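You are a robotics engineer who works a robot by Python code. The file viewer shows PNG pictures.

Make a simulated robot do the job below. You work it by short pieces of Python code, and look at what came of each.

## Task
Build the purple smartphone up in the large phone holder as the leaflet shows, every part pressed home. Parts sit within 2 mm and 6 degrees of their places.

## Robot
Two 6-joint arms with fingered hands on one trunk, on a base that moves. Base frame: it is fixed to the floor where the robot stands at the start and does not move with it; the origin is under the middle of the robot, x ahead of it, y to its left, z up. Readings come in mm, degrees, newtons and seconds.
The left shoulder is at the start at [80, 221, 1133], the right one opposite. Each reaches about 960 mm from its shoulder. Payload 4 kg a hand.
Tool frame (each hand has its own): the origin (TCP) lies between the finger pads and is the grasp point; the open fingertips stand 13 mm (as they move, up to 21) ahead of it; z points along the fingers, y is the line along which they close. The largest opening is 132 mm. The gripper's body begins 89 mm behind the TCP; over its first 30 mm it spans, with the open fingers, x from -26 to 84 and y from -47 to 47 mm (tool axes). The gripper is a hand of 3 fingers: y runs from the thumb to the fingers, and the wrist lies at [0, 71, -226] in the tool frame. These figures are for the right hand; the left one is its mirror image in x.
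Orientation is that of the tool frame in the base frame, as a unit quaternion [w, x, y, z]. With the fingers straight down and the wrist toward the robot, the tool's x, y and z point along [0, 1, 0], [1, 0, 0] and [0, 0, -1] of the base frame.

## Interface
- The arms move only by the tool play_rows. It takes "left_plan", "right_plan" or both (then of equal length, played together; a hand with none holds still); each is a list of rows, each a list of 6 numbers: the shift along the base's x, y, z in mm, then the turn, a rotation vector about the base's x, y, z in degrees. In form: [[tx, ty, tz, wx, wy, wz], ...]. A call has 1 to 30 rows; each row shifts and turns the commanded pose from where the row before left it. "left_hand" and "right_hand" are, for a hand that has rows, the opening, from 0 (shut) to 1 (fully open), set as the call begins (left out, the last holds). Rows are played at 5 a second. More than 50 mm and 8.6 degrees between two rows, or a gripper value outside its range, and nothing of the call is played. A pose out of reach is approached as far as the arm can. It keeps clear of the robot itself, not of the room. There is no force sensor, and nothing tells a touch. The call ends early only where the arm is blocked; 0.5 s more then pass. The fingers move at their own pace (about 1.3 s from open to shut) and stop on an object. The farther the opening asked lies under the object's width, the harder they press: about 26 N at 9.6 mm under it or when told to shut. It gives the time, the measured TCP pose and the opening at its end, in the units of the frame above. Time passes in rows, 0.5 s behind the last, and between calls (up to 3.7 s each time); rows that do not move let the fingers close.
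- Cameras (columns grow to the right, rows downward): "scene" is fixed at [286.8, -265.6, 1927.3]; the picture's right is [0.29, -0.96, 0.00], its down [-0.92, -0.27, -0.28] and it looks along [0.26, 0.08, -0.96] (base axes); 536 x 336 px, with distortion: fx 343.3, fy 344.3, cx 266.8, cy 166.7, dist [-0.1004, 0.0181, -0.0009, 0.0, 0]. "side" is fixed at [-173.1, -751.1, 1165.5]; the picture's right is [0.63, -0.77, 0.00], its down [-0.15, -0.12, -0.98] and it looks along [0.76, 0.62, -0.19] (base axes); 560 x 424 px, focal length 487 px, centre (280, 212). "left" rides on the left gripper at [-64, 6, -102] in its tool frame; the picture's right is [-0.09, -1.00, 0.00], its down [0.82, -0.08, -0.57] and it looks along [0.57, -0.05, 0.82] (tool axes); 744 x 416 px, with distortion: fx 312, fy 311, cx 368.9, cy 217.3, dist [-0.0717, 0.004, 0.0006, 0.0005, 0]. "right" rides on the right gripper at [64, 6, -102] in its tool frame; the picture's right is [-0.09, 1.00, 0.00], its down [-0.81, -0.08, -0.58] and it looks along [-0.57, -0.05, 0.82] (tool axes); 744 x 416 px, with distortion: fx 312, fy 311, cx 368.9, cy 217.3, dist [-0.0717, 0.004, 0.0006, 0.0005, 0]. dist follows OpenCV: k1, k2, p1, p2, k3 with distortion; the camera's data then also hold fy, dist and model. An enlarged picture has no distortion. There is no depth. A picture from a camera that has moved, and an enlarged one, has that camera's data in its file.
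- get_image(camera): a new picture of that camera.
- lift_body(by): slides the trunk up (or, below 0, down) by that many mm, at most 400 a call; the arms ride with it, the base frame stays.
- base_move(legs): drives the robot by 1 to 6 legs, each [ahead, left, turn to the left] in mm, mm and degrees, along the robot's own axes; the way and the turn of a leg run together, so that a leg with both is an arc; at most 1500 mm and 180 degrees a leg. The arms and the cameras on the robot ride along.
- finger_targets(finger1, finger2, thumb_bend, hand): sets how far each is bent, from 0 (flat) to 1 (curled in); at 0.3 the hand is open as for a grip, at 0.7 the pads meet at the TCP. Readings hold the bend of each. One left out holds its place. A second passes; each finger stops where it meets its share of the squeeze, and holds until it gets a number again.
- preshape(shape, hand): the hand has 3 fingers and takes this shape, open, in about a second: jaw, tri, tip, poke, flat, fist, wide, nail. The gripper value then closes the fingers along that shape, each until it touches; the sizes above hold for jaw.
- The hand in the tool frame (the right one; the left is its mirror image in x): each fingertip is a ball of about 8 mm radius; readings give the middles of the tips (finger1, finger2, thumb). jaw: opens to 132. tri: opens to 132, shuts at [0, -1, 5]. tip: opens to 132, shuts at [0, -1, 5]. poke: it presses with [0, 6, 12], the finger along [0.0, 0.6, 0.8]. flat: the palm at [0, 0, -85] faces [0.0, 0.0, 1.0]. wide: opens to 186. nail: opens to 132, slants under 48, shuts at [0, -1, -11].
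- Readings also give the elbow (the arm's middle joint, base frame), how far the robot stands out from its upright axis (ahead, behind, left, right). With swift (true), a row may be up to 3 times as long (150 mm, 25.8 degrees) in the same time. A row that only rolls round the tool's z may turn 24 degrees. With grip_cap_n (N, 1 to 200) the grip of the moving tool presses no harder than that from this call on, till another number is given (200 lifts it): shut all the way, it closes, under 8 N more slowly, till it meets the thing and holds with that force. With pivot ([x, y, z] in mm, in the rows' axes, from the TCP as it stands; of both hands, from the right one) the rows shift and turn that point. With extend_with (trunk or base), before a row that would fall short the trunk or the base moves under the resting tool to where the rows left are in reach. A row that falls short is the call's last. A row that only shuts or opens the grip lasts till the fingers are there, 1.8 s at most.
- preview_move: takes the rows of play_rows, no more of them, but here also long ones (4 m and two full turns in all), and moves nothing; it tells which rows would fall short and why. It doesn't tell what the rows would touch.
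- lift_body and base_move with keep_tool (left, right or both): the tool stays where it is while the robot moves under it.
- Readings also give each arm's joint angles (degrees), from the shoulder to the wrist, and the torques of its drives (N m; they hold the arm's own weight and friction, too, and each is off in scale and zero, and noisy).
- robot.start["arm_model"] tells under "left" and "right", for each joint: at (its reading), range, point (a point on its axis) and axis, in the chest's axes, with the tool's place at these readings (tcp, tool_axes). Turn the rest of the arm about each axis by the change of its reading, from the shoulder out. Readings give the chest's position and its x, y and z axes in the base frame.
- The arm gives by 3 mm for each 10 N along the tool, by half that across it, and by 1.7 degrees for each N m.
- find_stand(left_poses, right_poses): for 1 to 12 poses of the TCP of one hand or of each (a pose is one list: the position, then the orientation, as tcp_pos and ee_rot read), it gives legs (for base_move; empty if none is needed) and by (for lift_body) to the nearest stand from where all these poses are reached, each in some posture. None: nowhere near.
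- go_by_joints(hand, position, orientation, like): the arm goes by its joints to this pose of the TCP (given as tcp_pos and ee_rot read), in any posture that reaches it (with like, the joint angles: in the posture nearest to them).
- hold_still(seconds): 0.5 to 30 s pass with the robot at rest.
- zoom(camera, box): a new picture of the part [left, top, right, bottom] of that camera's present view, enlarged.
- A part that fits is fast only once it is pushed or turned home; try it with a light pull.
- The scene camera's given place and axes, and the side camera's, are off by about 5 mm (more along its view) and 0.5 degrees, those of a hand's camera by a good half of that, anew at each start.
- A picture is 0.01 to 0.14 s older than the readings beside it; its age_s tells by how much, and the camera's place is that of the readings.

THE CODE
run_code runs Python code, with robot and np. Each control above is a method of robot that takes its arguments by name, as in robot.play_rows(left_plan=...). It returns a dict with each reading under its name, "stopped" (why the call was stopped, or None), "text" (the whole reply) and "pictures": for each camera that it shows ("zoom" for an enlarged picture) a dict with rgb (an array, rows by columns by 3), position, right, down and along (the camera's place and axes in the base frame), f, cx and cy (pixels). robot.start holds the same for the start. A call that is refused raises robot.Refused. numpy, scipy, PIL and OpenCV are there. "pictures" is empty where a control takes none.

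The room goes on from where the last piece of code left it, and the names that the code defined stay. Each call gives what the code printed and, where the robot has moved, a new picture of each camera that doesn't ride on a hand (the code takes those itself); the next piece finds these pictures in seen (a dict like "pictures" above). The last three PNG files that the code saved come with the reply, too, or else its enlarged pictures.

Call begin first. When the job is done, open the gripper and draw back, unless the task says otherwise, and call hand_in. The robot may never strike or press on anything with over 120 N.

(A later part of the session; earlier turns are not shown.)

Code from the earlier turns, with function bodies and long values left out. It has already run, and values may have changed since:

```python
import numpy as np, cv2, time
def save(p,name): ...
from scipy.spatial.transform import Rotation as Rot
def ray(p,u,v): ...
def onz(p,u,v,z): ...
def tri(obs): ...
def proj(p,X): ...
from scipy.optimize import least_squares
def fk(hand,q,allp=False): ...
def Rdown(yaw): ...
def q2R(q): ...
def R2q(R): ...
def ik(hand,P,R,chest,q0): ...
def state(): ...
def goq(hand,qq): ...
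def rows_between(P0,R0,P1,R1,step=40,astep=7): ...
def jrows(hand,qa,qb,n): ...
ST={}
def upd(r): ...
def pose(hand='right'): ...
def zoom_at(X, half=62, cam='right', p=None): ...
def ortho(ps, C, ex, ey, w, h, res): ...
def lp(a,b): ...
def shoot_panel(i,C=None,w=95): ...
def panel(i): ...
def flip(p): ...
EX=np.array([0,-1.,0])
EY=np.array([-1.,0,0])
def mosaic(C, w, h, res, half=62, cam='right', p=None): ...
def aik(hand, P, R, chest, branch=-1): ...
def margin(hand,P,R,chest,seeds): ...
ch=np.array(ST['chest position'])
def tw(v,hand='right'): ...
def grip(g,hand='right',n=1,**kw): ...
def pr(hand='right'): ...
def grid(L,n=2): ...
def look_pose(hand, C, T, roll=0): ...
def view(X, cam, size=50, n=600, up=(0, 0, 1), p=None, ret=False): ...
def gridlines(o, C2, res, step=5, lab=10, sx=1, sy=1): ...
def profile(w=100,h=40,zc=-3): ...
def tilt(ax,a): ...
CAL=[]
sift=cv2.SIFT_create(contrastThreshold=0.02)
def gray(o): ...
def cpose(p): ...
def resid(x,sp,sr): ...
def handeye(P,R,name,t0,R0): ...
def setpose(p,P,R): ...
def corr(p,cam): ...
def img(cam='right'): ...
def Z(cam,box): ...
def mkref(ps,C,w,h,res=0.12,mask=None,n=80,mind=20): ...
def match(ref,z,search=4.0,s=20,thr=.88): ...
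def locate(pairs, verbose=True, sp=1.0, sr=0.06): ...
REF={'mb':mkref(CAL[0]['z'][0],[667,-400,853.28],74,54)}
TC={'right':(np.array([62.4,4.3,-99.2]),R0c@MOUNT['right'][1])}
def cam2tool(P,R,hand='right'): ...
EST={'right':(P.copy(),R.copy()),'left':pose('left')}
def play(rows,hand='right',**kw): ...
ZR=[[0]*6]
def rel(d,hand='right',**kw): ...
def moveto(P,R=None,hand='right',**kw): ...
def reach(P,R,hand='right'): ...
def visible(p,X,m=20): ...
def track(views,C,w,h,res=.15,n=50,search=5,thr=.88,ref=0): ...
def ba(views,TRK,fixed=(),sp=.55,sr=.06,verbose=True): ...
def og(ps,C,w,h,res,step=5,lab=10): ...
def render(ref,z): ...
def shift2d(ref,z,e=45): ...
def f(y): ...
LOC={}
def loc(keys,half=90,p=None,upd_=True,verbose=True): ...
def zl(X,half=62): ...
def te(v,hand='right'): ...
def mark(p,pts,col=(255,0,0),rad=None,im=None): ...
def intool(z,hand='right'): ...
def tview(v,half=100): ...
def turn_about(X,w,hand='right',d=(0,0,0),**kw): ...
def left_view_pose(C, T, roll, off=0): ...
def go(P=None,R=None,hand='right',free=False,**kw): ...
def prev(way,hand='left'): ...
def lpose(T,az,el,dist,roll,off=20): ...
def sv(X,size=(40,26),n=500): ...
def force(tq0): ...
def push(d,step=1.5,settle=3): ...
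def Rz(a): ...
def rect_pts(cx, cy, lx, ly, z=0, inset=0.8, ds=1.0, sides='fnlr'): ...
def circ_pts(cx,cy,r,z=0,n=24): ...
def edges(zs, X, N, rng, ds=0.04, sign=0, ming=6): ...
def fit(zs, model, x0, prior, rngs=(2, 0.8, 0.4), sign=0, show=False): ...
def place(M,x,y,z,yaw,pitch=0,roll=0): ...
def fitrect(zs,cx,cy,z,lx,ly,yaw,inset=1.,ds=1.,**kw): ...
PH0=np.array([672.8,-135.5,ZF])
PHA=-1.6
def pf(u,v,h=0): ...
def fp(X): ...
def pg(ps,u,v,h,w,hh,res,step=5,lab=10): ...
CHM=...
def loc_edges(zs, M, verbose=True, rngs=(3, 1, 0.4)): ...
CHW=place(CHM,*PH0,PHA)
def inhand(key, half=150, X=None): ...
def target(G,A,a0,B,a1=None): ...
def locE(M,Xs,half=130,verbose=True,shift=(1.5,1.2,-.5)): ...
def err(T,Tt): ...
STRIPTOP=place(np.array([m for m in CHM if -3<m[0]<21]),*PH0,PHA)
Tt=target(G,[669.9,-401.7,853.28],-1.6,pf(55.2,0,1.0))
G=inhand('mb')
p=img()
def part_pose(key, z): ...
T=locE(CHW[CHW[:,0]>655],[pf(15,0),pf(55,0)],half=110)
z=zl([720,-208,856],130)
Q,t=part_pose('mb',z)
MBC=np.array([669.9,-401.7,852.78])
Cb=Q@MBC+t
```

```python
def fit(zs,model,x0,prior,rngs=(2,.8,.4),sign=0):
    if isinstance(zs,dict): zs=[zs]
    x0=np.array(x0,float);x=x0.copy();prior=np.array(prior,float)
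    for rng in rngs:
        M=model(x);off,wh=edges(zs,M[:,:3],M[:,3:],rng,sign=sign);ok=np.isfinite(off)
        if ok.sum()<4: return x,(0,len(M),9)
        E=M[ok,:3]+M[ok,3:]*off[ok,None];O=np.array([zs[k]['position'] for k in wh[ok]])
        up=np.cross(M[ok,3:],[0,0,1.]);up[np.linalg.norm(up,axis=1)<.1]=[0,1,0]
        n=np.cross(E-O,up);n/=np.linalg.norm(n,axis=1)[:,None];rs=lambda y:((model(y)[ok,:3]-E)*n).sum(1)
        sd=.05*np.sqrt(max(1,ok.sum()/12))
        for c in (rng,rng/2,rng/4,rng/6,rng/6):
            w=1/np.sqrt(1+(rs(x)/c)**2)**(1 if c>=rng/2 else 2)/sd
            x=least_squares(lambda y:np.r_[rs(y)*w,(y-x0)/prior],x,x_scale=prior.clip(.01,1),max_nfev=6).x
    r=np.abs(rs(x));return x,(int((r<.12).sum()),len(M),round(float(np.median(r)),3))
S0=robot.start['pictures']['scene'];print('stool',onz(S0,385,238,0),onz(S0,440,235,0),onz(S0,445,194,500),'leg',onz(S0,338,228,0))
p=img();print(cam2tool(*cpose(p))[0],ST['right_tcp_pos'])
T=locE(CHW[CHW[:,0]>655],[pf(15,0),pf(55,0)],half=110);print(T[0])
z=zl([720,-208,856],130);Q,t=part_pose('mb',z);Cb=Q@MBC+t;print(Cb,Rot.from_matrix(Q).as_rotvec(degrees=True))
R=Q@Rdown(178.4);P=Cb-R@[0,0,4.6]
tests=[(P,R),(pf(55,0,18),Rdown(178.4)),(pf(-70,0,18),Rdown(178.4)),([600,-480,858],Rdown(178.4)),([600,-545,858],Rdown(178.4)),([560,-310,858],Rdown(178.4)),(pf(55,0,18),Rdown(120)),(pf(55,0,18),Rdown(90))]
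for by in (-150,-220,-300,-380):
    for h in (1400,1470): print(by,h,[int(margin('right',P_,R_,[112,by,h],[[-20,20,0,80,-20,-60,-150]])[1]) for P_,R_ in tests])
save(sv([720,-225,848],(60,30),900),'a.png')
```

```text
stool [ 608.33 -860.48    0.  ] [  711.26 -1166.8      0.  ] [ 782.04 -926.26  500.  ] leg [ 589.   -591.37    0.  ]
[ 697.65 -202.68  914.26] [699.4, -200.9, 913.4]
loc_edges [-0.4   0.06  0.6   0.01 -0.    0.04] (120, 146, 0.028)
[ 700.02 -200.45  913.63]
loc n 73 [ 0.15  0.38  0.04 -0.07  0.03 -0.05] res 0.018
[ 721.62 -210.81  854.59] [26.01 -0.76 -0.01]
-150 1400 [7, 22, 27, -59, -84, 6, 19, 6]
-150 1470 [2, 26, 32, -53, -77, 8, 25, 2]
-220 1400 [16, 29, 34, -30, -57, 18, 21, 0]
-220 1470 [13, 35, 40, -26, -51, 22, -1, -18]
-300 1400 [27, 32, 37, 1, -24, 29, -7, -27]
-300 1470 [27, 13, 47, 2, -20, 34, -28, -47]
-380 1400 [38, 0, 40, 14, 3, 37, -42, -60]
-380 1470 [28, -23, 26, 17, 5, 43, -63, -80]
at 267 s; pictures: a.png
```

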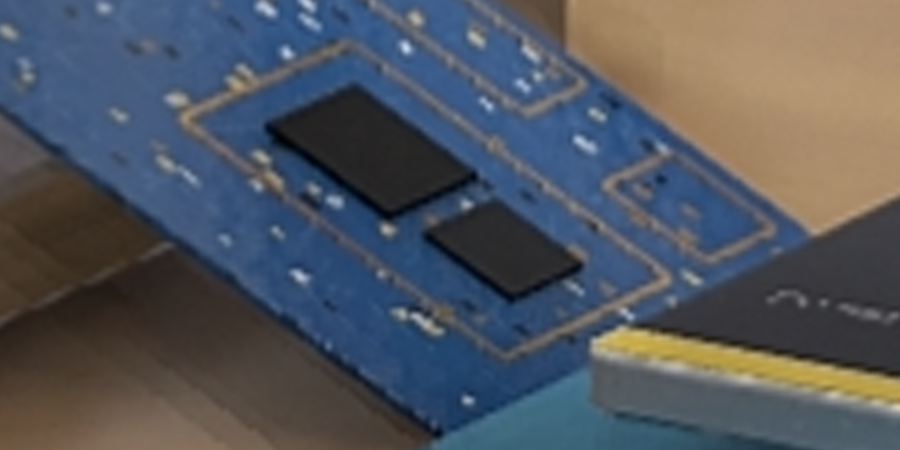

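```python
def sync():
    global ch
    ch=np.array(ST['chest position'])
    for h in ('left','right'): EST[h]=pose(h)
def base(dy=0,dx=0,dz=0):
    if dz>0: upd(robot.lift_body(by=float(dz)))
    if dx or dy:
        r=upd(robot.base_move(legs=[[float(dx),float(dy),-float(ST['robot x, y, heading'][2])]]));print(r['stopped'],r['robot x, y, heading'])
    if dz<0: upd(robot.lift_body(by=float(dz)))
    upd(robot.hold_still(seconds=1));sync();print('chest',ch)
go([690,-200,970],Rdown(130),right_hand=.5)
base(dy=-220,dz=-35)
go([700,-250,930],Rdown(150));go([715,-200,915],Rdown(178.4));print(ST['right_joint angles'])
p=img();save(flip(p),'a.png');print(cam2tool(*cpose(p))[0],ST['right_tcp_pos'])
```

```text
None [108.3, -220.2, -0.2]
chest [ 113.7 -219.8 1434. ]
[-28.5, 21.3, 0.0, 82.3, -20.1, -68.5, -148.5]
[ 714.54 -199.78  916.2 ] [714.2, -199.1, 915.0]
at 277 s; pictures: scene, side, a.png
```

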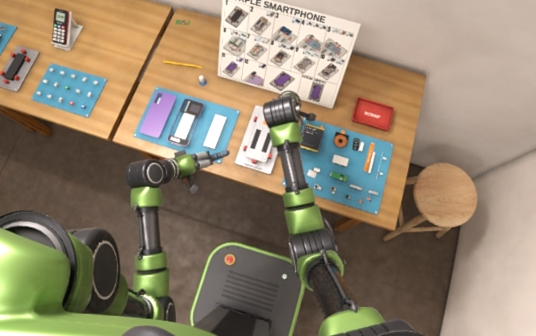

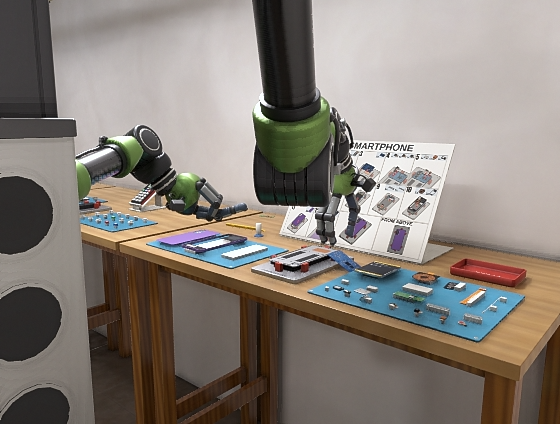

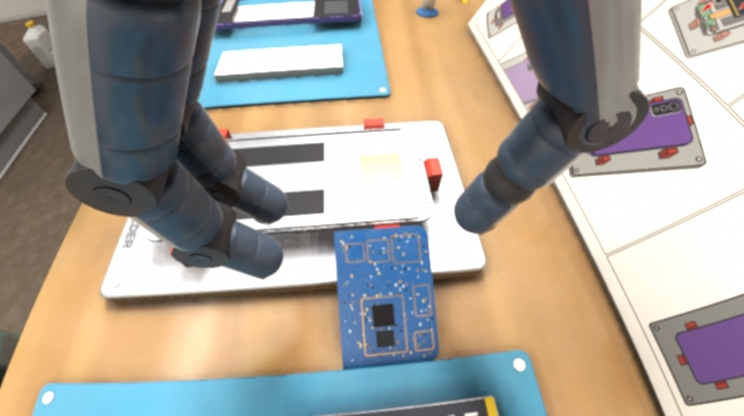

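```python
def est_pic(half,X):
    # a zoom posed by the running estimate (position) and the picture's own rotation
    p=img();P0,R0=cpose(p);t,Rt=TC['right'];Rtool=R0@Rt.T;Pe=EST['right'][0]+Rtool@t
    EST['right']=(EST['right'][0],Rtool);LOC.update(p=p,cam=(Pe,R0));return setpose(zoom_at(X,half=half,p=setpose(p,Pe,R0)),Pe,R0)
def board_target(z):
    Q,t=part_pose('mb',z);Cb=Q@MBC+t;R=Q@Rdown(178.4)@Rot.from_euler('x',-.8,degrees=True).as_matrix()
    return Cb-R@[3,0,4.4],R,Cb
z=est_pic(120,Cb);Pt,Rt_,Cb=board_target(z);print(Cb,Pt)
grip(.47);go(Pt-Rt_[:,2]*40,Rt_,step=10,astep=4)
for d in (14,4):
    Pt,Rt_,Cb=board_target(est_pic(140,Cb));print(Cb,err(EST['right'],(Pt,Rt_)));go(Pt-Rt_[:,2]*d,Rt_,step=5)
Pt,Rt_,Cb=board_target(est_pic(150,Cb));print(Cb,err(EST['right'],(Pt,Rt_)))
save(sv([715,-205,853],(130,60),1100),'a.png');save(flip(img()),'b.png')
```

```text
loc n 74 [ 0.85  1.19 -0.14 -0.39  0.29 -0.05] res 0.021
[ 720.36 -211.71  854.19] [ 720.44 -210.96  859.47]
loc n 52 [-0.03  0.09 -0.03 -0.   -0.   -0.01] res 0.028
[ 720.78 -210.97  855.  ] (array([  0.29,  18.28, -35.38]), array([0.33, 0.13, 0.26]))
loc n 41 [-0.28  0.32  0.22 -0.14 -0.11 -0.05] res 0.03
[ 720.37 -210.96  855.61] (array([ -0.46,   6.17, -11.96]), array([-0.12, -0.14,  0.24]))
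loc n 41 [ 0.05  0.19  0.01 -0.05  0.04 -0.03] res 0.033
[ 720.72 -211.28  855.39] (array([ 0.32,  1.45, -3.81]), array([-0.11, -0.21, -0.3 ]))
at 283 s; pictures: scene, side, a.png, b.png
```

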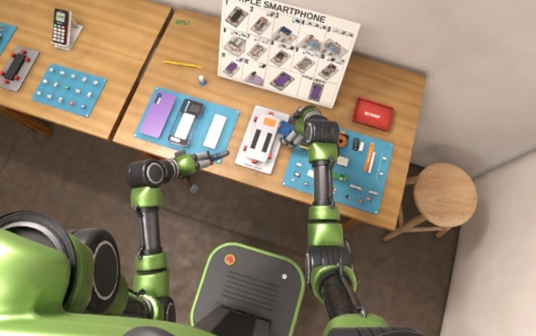

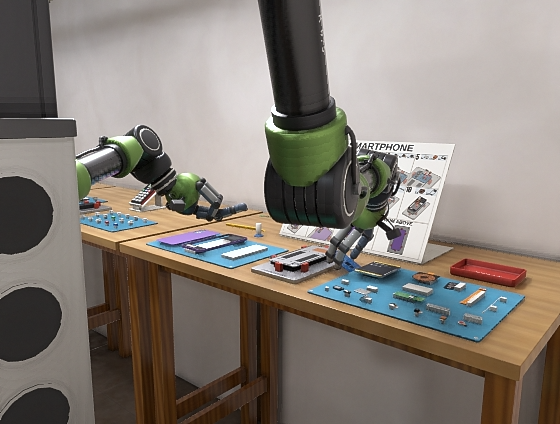

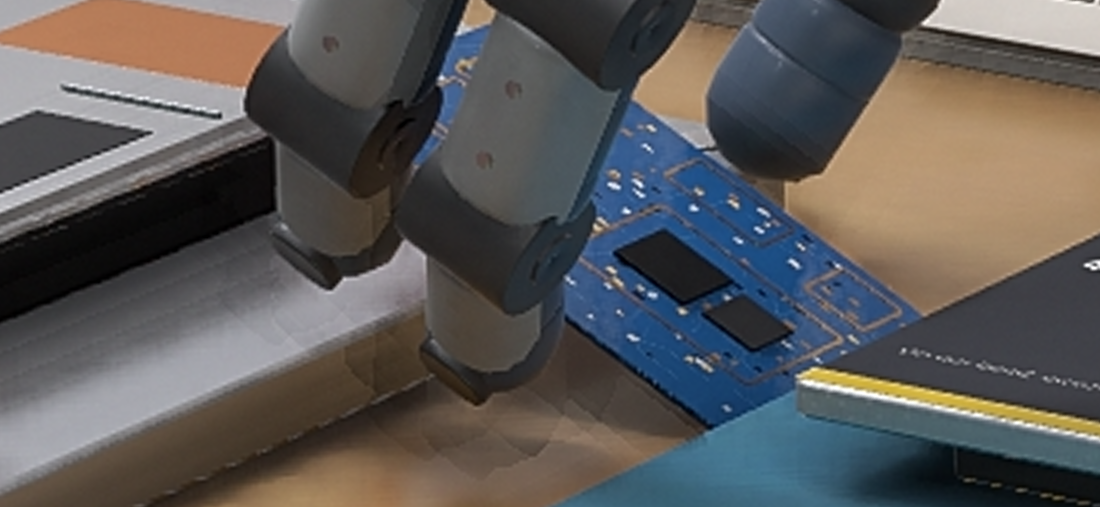

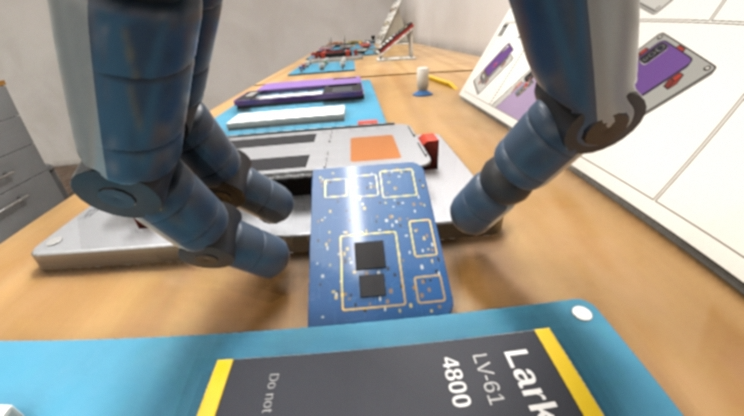

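```python
go(Pt,Rt_,step=2)
def mb_in_tool():
    P,R=EST['right'];z=est_pic(150,te([0,0,4]));P,R=EST['right'];Q,t=part_pose('mb',z)
    c=R.T@(Q@MBC+t-P);M=R.T@Q;print('board in tool',c,Rot.from_matrix(M@Rdown(178.4)).as_rotvec(degrees=True));return c,M
c,M=mb_in_tool()
if abs(c[2]-4.4)>.5:
    rel(EST['right'][1]@[0,0,c[2]-4.4]);c,M=mb_in_tool()
grip(0.31,grip_cap_n=4,n=1);grip(.31,n=3);pr();c,M=mb_in_tool()
rel([0,1,6],step=2);pr();c,M=mb_in_tool()
save(sv([715,-205,858],(130,60),1100),'a.png')
```

```text
loc n 38 [-0.08  0.28  0.03 -0.08 -0.03 -0.02] res 0.032
board in tool [3.08 0.69 4.94] [ 0.55 -0.2   0.45]
loc n 41 [-0.05  0.24  0.02 -0.07 -0.01 -0.02] res 0.034
board in tool [2.88 0.68 4.81] [ 0.5  -0.21  0.48]
[721.4, -210.0, 860.9] 46.0 jaw [0.56, 0.56, 0.56] [[11.6, 30.8, 4.8], [-11.9, 32.1, 5.1], [0.1, -31.4, 4.2]]
loc n 36 [-0.22  0.4   0.13 -0.16 -0.1  -0.03] res 0.029
board in tool [ 2.5  -0.12  4.73] [ 0.5  -0.2   0.47]
[721.7, -209.1, 865.6] 45.8 jaw [0.56, 0.56, 0.56] [[11.6, 30.8, 4.8], [-12.6, 29.3, 5.4], [0.1, -31.4, 4.2]]
loc n 36 [-0.16  0.25  0.1  -0.09 -0.06 -0.04] res 0.03
board in tool [ 2.57 -0.35  5.1 ] [ 0.77 -0.53  0.37]
at 289 s; pictures: scene, side, a.png
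```

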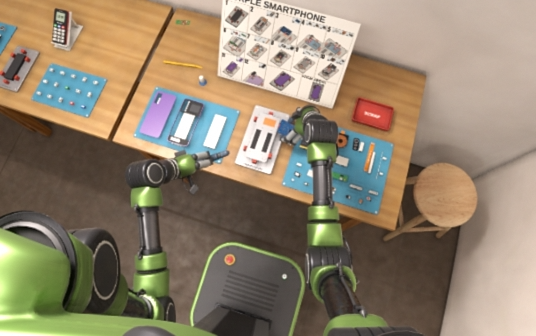

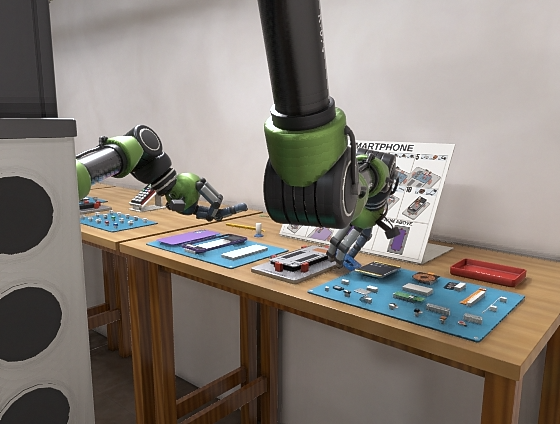

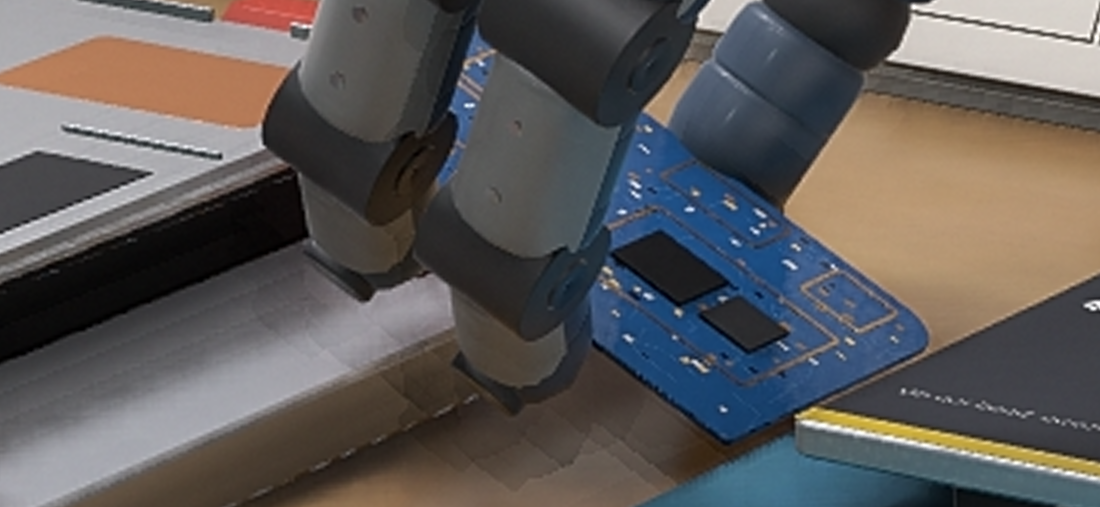

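```python
def mb_in_tool(verbose=True):
    t,Rt=TC['right'];c,M=HELD['c'],HELD['M'];Rc=M.T@Rt;Pc=MBC+M.T@(t-c)
    p=setpose(img(),Pc,Rc);z=setpose(zoom_at(MBC,half=150,p=p),Pc,Rc);Pc,Rc=locate([(REF['mb'],z)],False,sp=3,sr=3)
    M=Rt@Rc.T;c=t-M@(Pc-MBC);HELD.update(c=c,M=M);print('t',ST['time'],'gap',ST['right_finger_gap'],'board in tool',c,Rot.from_matrix(M@Rdown(178.4)).as_rotvec(degrees=True));return c,M
HELD=dict(c=c,M=M)
def tool_for(B,Qw=np.eye(3)):
    R=Qw@HELD['M'].T;return np.array(B)-R@HELD['c'],R
rel([0,3,28],step=5);mb_in_tool()
Pt,Rt_=tool_for(pf(55.2,0,.5));print(Pt)
go([722,-195,897],Rt_,step=6,astep=3);mb_in_tool()
go(Pt+[0,0,24],Rt_,step=10);mb_in_tool();save(flip(img()),'a.png')
```

```text
t 290.4 gap 45.8 board in tool [ 2.54 -0.34  5.13] [ 0.8  -0.5   0.37]
[ 727.76 -134.45  871.81]
t 293.4 gap 45.8 board in tool [ 2.49 -0.34  5.22] [ 0.84 -0.6   0.39]
t 295.5 gap 45.8 board in tool [ 2.51 -0.35  5.2 ] [ 0.79 -0.59  0.38]
at 296 s; pictures: scene, side, a.png
```

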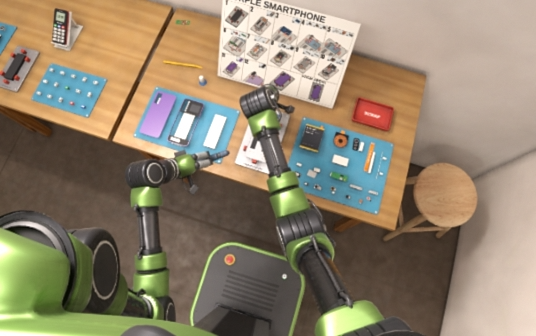

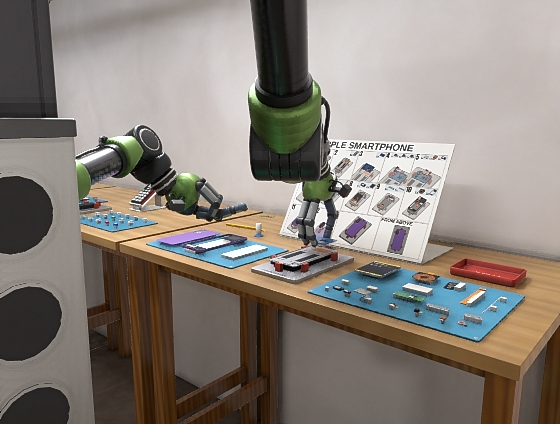

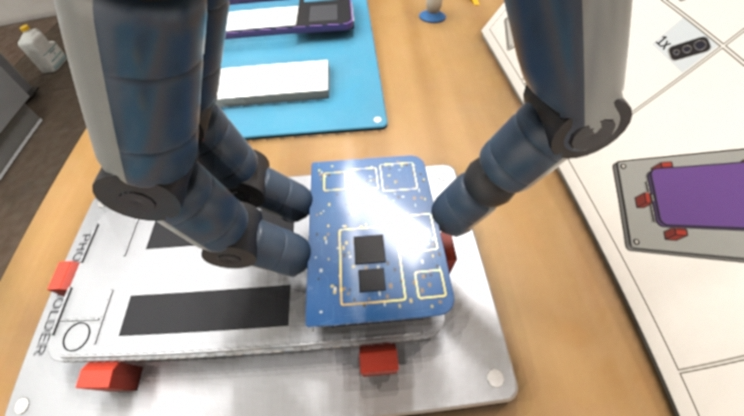

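```python
STRIPR=place(np.array([m for m in CHM if m[1]<-5 and m[0]<21]),*PH0,PHA)
def servo(Tt,hs,locf,tol=.35,tries=3):
    for h in hs:
        T=locf();e,w=err(T,Tt);print('err',e,w);go(Tt[0]+[0,0,h],Tt[1],step=3)
    for k in range(tries):
        T=locf();e,w=err(T,(Tt[0]+[0,0,hs[-1]],Tt[1]));print('final err',e,w)
        if (np.abs(e[:2]).max()<tol and abs(e[2])<2*tol) or k==tries-1: break
        go(Tt[0]+[0,0,hs[-1]],Tt[1],step=3,settle=4)
    return e,w
lf=lambda:locE(STRIPR,[pf(-10,-19)],half=150,verbose=False)
locE(STRIPR,[pf(-10,-19)],half=150)
Tt=tool_for(pf(55.2,0,.5));servo(Tt,[17,12.5],lf,tol=.3,tries=4);mb_in_tool()
save(sv(pf(55,0,5),(130,50),1100),'a.png')
```

```text
loc_edges [ 1.41  0.43 -1.3   0.01 -0.   -0.06] (82, 82, 0.027)
err [ -1.67  -0.45 -22.81] [-0.25 -0.04  0.25]
err [  0.6    0.09 -17.6 ] [ 0.28  0.07 -0.15]
final err [ 0.52 -0.12  0.18] [-0.21 -0.12 -0.17]
final err [-0.57 -0.05  0.04] [ 0.34 -0.03  0.4 ]
final err [ 0.34 -0.68  0.12] [-0.21  0.12 -0.22]
final err [-0.26  1.05 -0.24] [-0.21  0.24 -0.11]
t 301.2 gap 45.8 board in tool [ 2.5  -0.35  5.21] [ 0.81 -0.58  0.38]
at 301 s; pictures: scene, side, a.png
```

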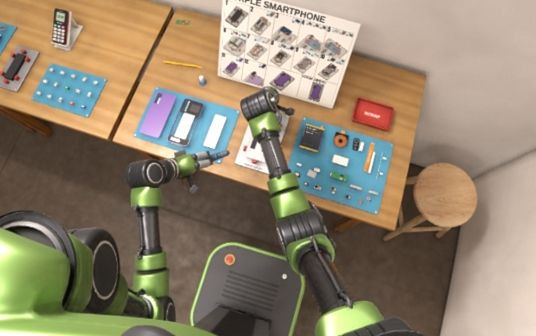

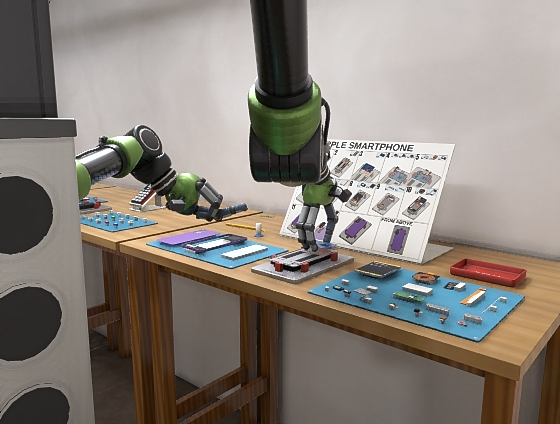

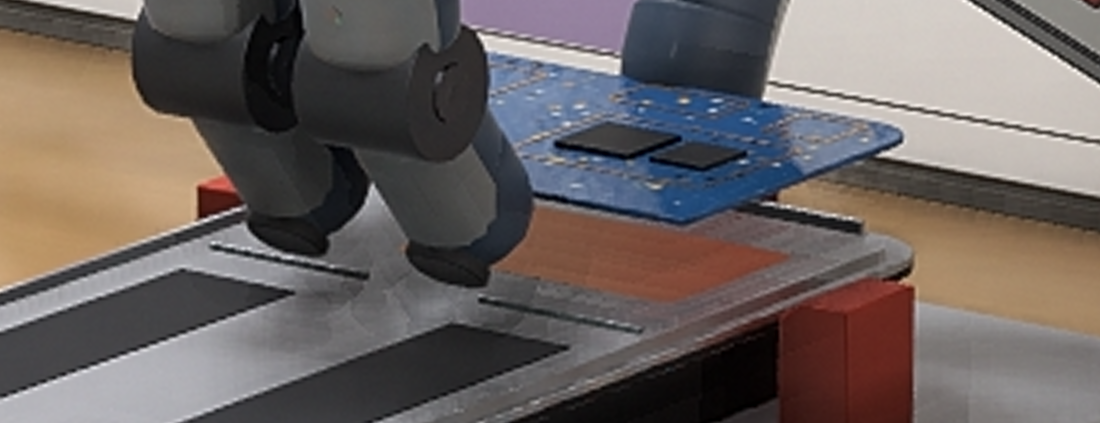

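```python
def fine(errf,tol=.3,ztol=.6,tries=8,gain=.5):
    for k in range(tries):
        e=errf();print('  e',e,end=';')
        if np.abs(e[:2]).max()<tol and abs(e[2])<ztol: print(' ok');return True
        if k<tries-1: play([list(e*gain)+[0,0,0]]+ZR*3)
    print();return False
def held_err(B,lf): 
    P,R=lf();return np.array(B)-(P+R@HELD['c'])
ok=fine(lambda:held_err(pf(55.2,0,.5+12),lf))
if ok:
    grip(.40,n=3);pr();grip(.47,n=1)
    rel([0,0,25],step=8);T=lf()
    z=zl(pf(55,0,1),130);Q,t=part_pose('mb',z);print(fp(Q@MBC+t),Rot.from_matrix(Q).as_rotvec(degrees=True))
    save(pg(z,55,0,1,84,64,.09),'a.png')
```

```text
e [-0.28  1.03 -0.73];  e [-0.21  0.4  -0.03];  e [-0.25  0.35 -0.14];  e [-0.23 -0.14 -0.21]; ok
[727.8, -134.6, 883.9] 52.3 jaw [0.54, 0.54, 0.54] [[11.7, 33.7, 5.8], [-11.5, 33.8, 4.9], [-0.6, -35.1, 4.2]]
loc n 20 [-0.11 -0.   -0.07  0.04 -0.03 -0.03] res 0.023
[55.13  0.6   0.02] [ 0.23 -0.04  0.27]
at 308 s; pictures: scene, side, a.png
```

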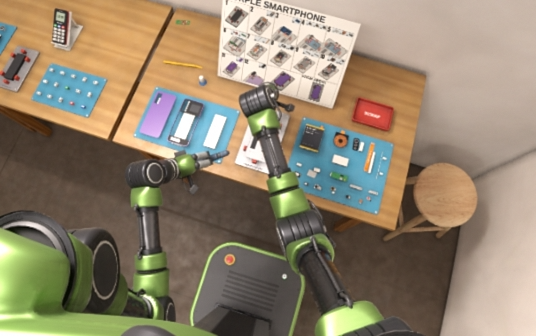

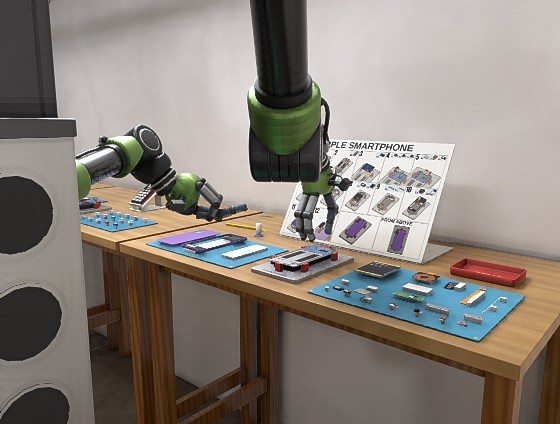

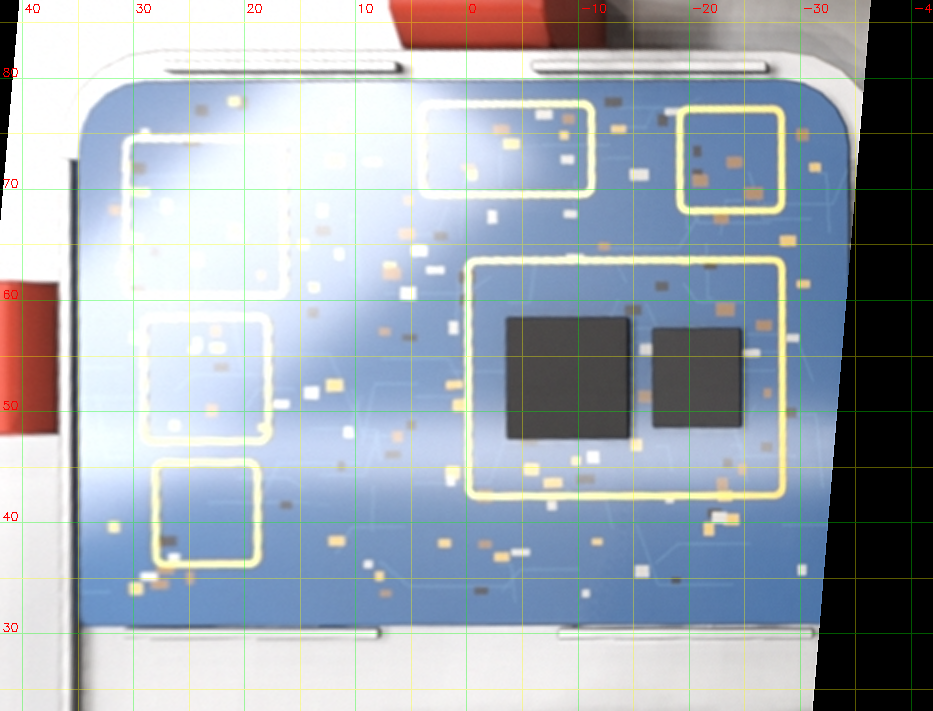

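```python
bef=sv(pf(55,0,2),(100,36),1000)
grip(.12,grip_cap_n=20);go(pf(55.2,0,1+15+4),Rdown(178.4),step=8);tq=ST['right_joint torques']
for d in (5,3,3,2):
    push([0,0,-d]);print(EST['right'][0][2].round(1),ST['right_tcp_pos'],round(force(tq),1))
push([0,0,14],step=3);rel([0,0,25],step=8,right_hand=.6);T=lf()
z=zl(pf(55,0,1),130);Q,t=part_pose('mb',z);print(fp(Q@MBC+t),Rot.from_matrix(Q).as_rotvec(degrees=True))
def diff(a,b): return np.uint8(np.clip(128+2*(a.astype(int)-b),0,255))
aft=sv(pf(55,0,2),(100,36),1000);save(np.vstack([aft,diff(aft,bef)]),'a.png')
```

```text
881.2 [728.1, -139.5, 882.0] 2.0
878.2 [728.5, -139.4, 881.8] 5.8
875.2 [728.5, -139.4, 882.0] 12.2
873.2 [728.3, -139.4, 881.7] 12.4
loc n 17 [-0.46  0.21 -0.01 -0.04 -0.16 -0.04] res 0.022
[55.31  0.4  -0.07] [0.32 0.1  0.31]
at 320 s; pictures: scene, side, a.png
```

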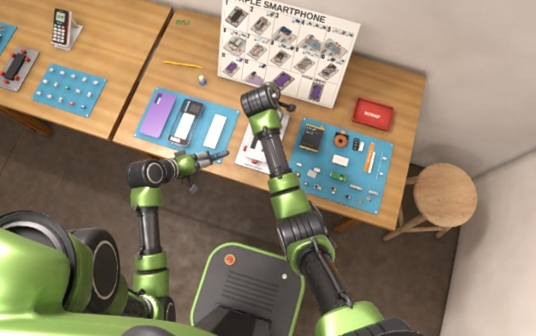

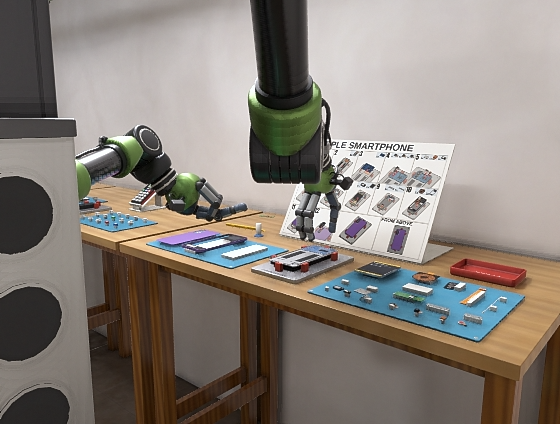

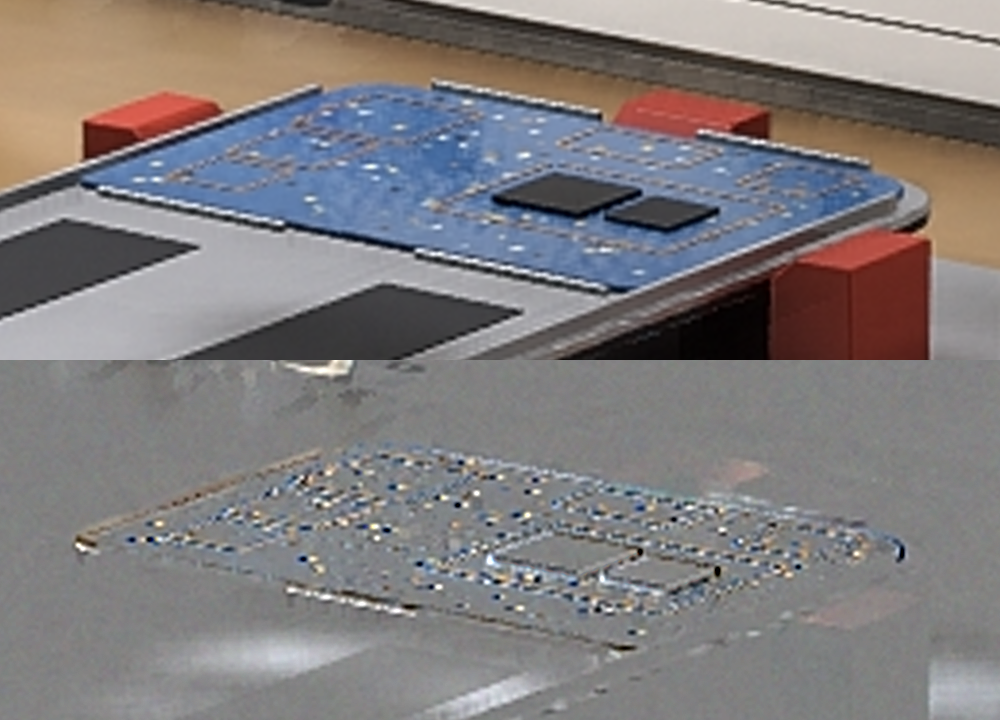

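```python
go([690,-230,940],Rdown(150));go([680,-300,940],Rdown(115))
Pl,Rl=EST['left'];print(Pl)
go([660,-380,940],Rdown(95))
base(dy=220,dz=35)
go([690,-200,930],Rdown(88.4))
upd(robot.preshape(shape='poke',hand='right'));pr()
save(grid([sv(te([0,0,-20]),(110,110),600),view(te([0,0,-20]),'left',(110,110),600)]),'a.png');save(flip(img()),'b.png')
```

```text
[549.1 -58.3 980.5]
None [112.8, 1.5, 0.1]
chest [ 114.     1.  1466.6]
[690.9, -199.1, 931.1] 0.0 poke [0.74, 0.74, 0.72] [[11.9, 12.9, -19.2], [-11.9, 12.7, -18.9], [-0.2, 24.9, -12.7]]
at 333 s; pictures: scene, side, a.png, b.png
```

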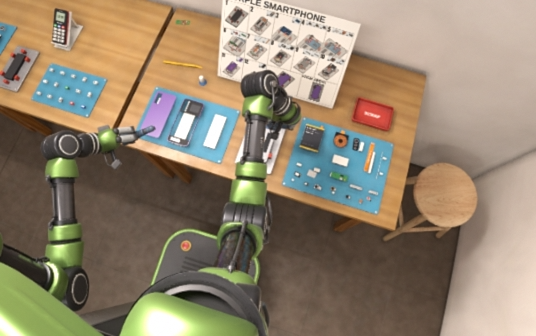

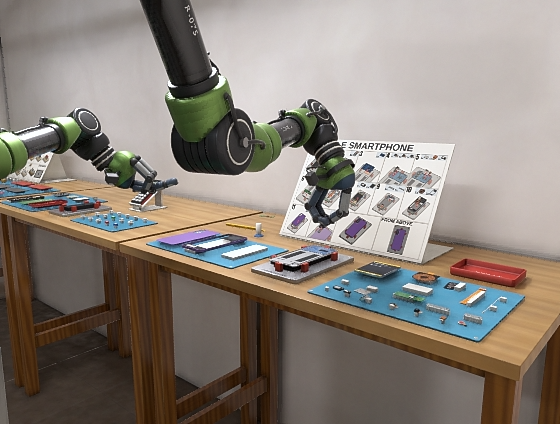

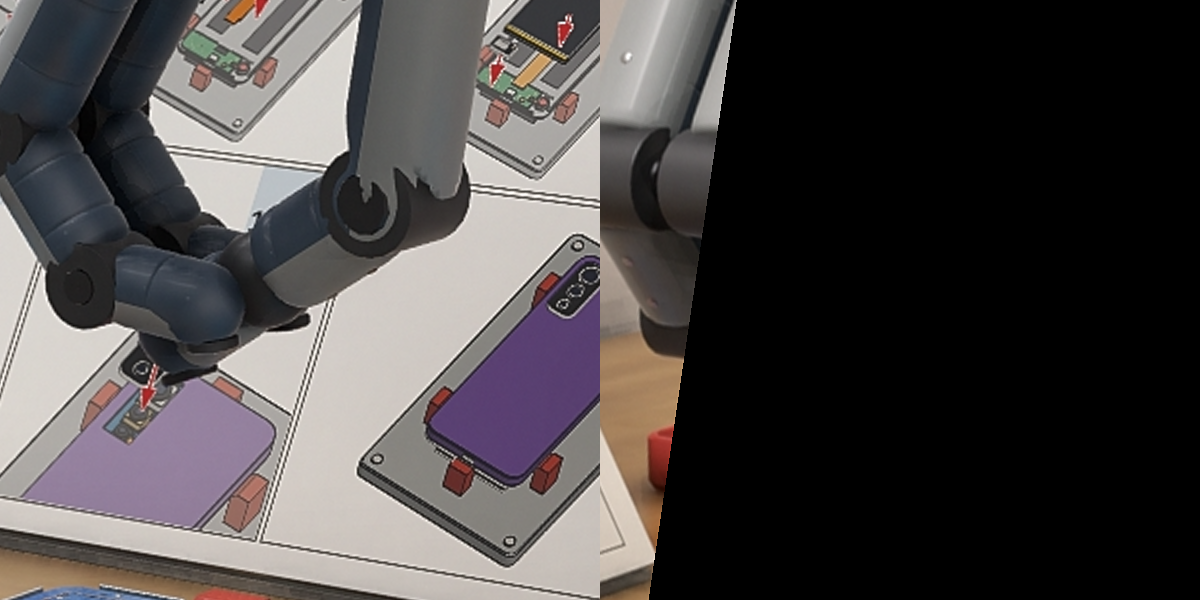

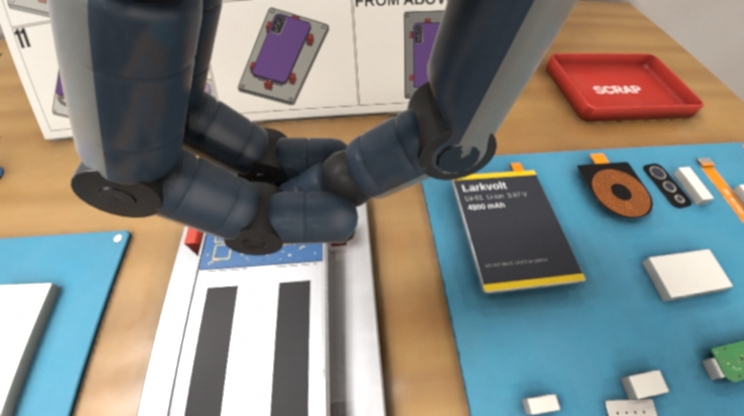

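```python
upd(robot.preshape(shape='jaw',hand='right'));pr()
ZM=844.3
go([600,-330,915],tilt('y',8)@Rdown(88.4));go([590,-345,900],tilt('y',8)@Rdown(88.4));loc(['gb'],half=120)
SA=[zl(X,85) for X in ([570,-275,847],[600,-275,847],[570,-320,847],[600,-335,847],[565,-360,847])]
save(og(SA,[588,-315,846],130,75,.1),'a.png')
go([590,-440,900],tilt('y',8)@Rdown(88.4));loc(['gb'],half=120)
SB=[zl(X,85) for X in ([568,-408,847],[565,-455,850],[565,-505,847],[598,-470,852],[590,-530,847])]
save(og(SB,[583,-470,846],160,65,.115),'b.png')
```

```text
[690.9, -199.1, 931.0] 129.5 jaw [0.34, 0.34, 0.3] [[11.8, 67.7, 7.1], [-11.7, 67.5, 6.9], [-0.1, -68.9, 6.8]]
loc n 19 [-0.55  0.33 -0.59  0.01 -0.02 -0.05] res 0.02
tool [ 589.23 -343.84  901.21] [-0.24  8.08 -1.54] est-vis [ 0.77 -1.16 -1.21]
loc n 19 [-0.87  0.39  1.16  0.   -0.01  0.04] res 0.021
tool [ 589.5  -440.65  898.84] [ 0.41  8.11 -1.92] est-vis [0.95 0.53 0.53]
at 338 s; pictures: scene, side, a.png, b.png
```

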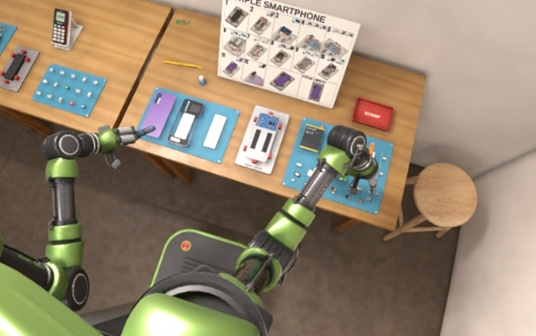

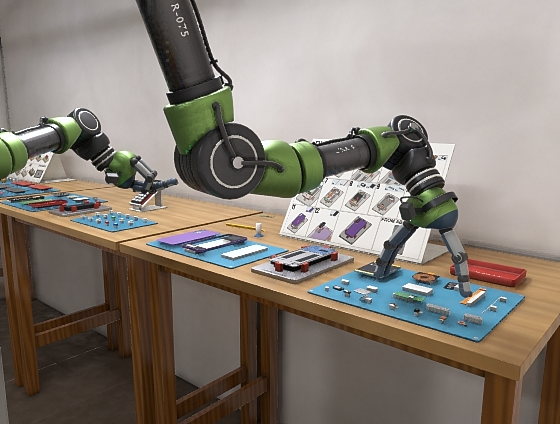

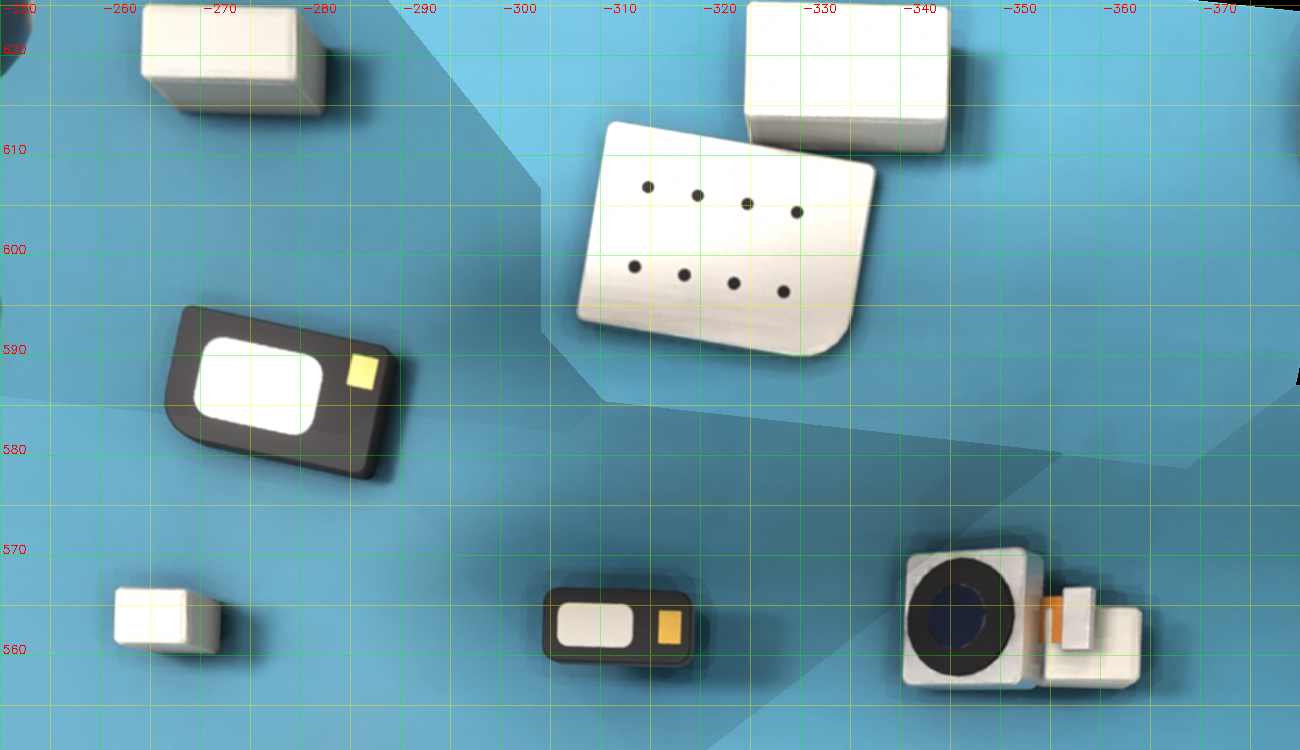

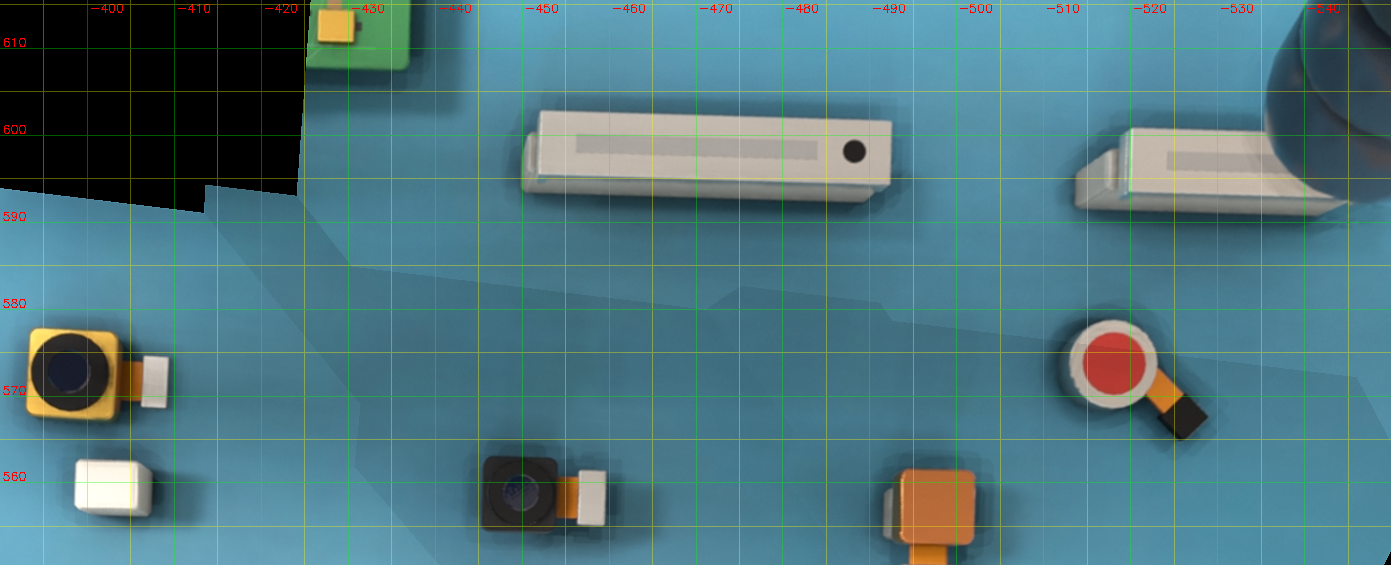

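```python
go([620,-420,930],Rdown(88.4))
def svg(X,size=(36,24),n=540):
    # side view with a height grid valid at X's depth
    p=img('side');X=np.array(X,float);d=X-p['position'];d[2]=0;d/=np.linalg.norm(d);ex=np.cross(d,[0,0,1.])
    z=zoom_at(X,half=47,cam='side',p=p);res=size[0]/n
    return gridlines(ortho(z,X,ex,[0,0,-1.],size[0],size[1],res),(0,X[2]),res,2,4,1,-1)
save(grid([svg(X) for X in ([559,-450,851],[572.5,-398.5,848],[563.5,-348,849],[557,-495,851],[563,-312,851],[573.5,-518,848])],3),'a.png')
```

```text
at 339 s; pictures: scene, side, a.png
```

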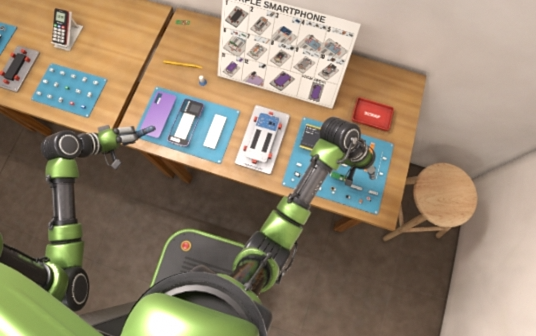

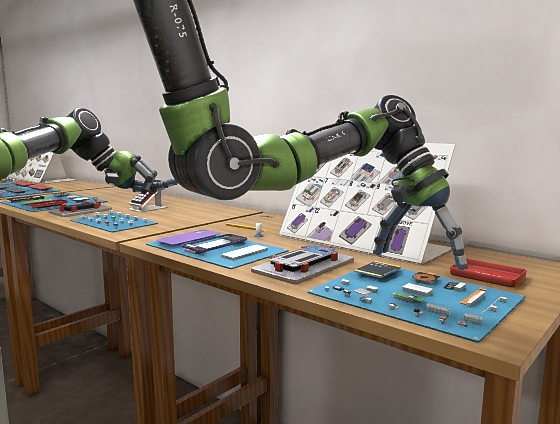

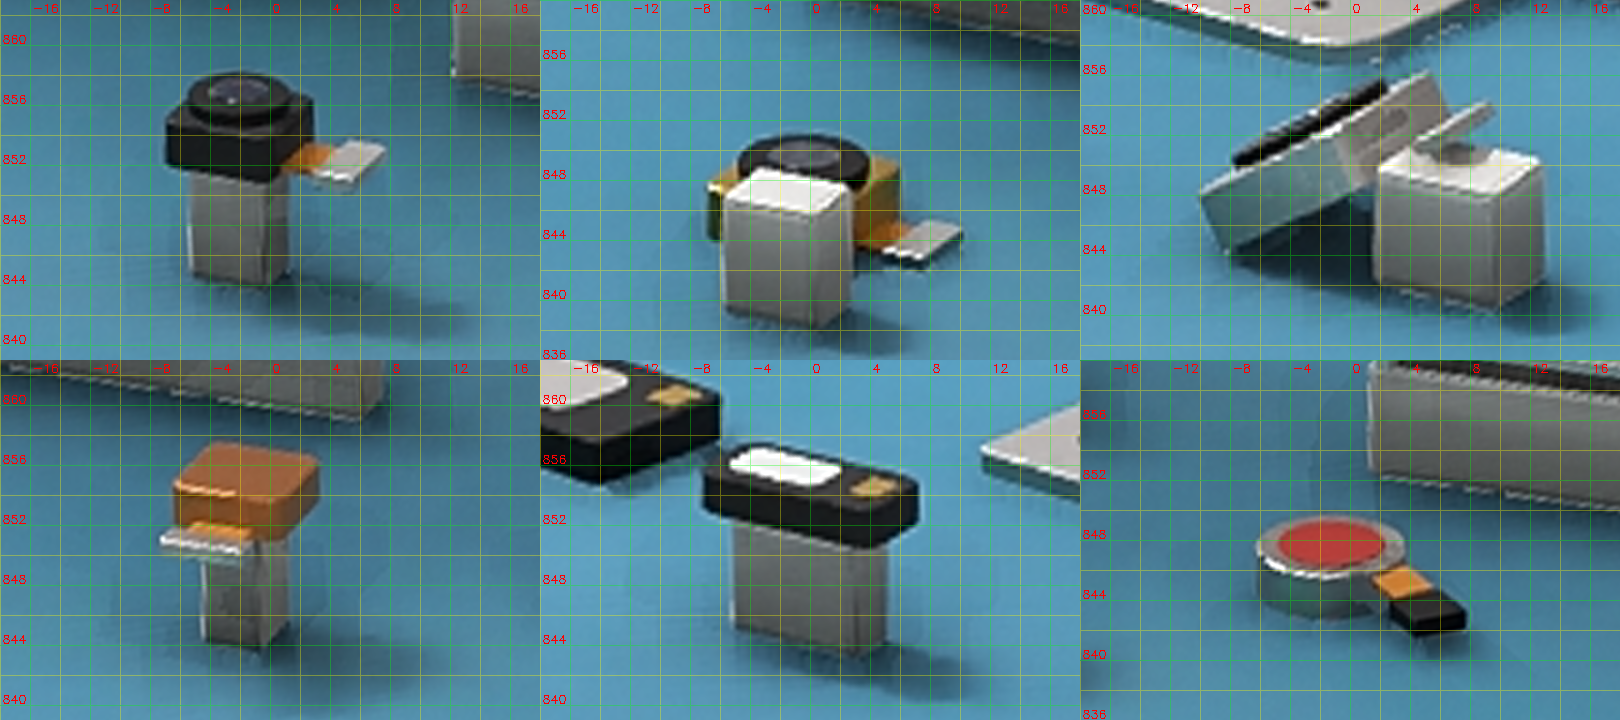

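```python
print('body',fitrect(SB,558.9,-450,855.6,7.8,7.8,-1,inset=1.2,ds=.4,rngs=(1,.5,.3)))
print('conn',fitrect(SB,558.2,-457.2,853,6,3,-1,inset=.6,ds=.4,rngs=(1,.5,.3)))
print('gold',fitrect(SB,572.3,-398.8,848.3,10,10,-1.5,inset=1.2,ds=.4,rngs=(1,.5,.3)))
print('conn',fitrect(SB,571.6,-407.6,845,6,3,-1.5,inset=.6,ds=.4,rngs=(1,.5,.3)))
SOCK={}
for nm,a in dict(big=(683.1,-379.0,14.4,14.4),gold=(668.5,-378.5,11.4,11.4),small=(656.3,-378.2,9.4,9.4),ear=(688.4,-406.4,8.4,15.4),front=(686.8,-426.5,9.4,9.4),shield=(667.4,-416.3,21.4,28.4)).items():
    x,info=fitrect(CAL[0]['z'][0],a[0],a[1],853.28,a[2]+.5,a[3]+.5,-1.6,inset=1.3,ds=.5,rngs=(.6,.4,.3),sign=-1)
    d=Rz(1.6)@(np.r_[x[:2],0]-[669.9,-401.7,0]);SOCK[nm]=np.array([55.2+d[0],d[1]]);print(nm,x,info,SOCK[nm])
tests=[([559,-450,860],Rdown(147)),([572,-398,846],Rdown(152)),([557,-495,860],Rdown(56)),([557,-495,860],Rdown(120)),(pf(41,23,25),Rdown(147)),(pf(68,23,25),Rdown(152)),(pf(55,0,18),Rdown(88)),(pf(-68,0,18),Rdown(88)),(pf(-68,0,40),Rdown(88))]
for by in (0,-60,-120):
    for h in (1430,1470): print(by,h,[int(margin('right',P_,R_,[112,by,h],[[-20,20,0,80,-20,-60,-120]])[1]) for P_,R_ in tests])
```

```text
body (array([ 559.15, -449.84,    1.11,    9.1 ,    8.68]), (22, 56, 0.061))
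conn (array([ 557.59, -457.04,   -1.68,    6.03,    2.97]), (34, 34, 0.007))
gold (array([ 572.08, -398.98,   -3.16,    9.96,    9.59]), (56, 76, 0.016))
conn (array([ 571.8 , -407.62,   -2.87,    5.89,    2.86]), (34, 34, 0.007))
big [ 683.13 -378.99   -1.66   14.89   14.86] (96, 100, 0.01) [67.79 23.08]
gold [ 668.51 -378.57   -1.64   11.84   11.83] (73, 76, 0.008) [53.16 23.09]
small [ 656.4  -378.22   -1.67    9.81    9.8 ] (59, 60, 0.006) [41.05 23.1 ]
ear [ 688.39 -406.38   -1.66    8.88   15.88] (80, 80, 0.014) [73.81 -4.16]
front [ 686.82 -426.51   -1.67    9.87    9.84] (58, 60, 0.007) [ 72.8  -24.32]
shield [ 667.42 -416.37   -1.65   21.95   28.98] (166, 184, 0.01) [ 53.13 -14.73]
0 1430 [-14, -7, 14, 21, 38, 38, 10, 0, -8]
0 1470 [-12, -6, 19, 24, 44, 41, 16, 5, 2]
-60 1430 [3, 7, 9, 29, 36, 41, 8, -11, -21]
-60 1470 [4, 8, 14, 32, 42, 46, 15, 2, -2]
-120 1430 [14, 18, 3, 37, 35, 40, 9, -19, -30]
-120 1470 [16, 20, 8, 41, 41, 38, 13, 0, -10]
at 339 s; pictures: none, as the robot has not moved
```

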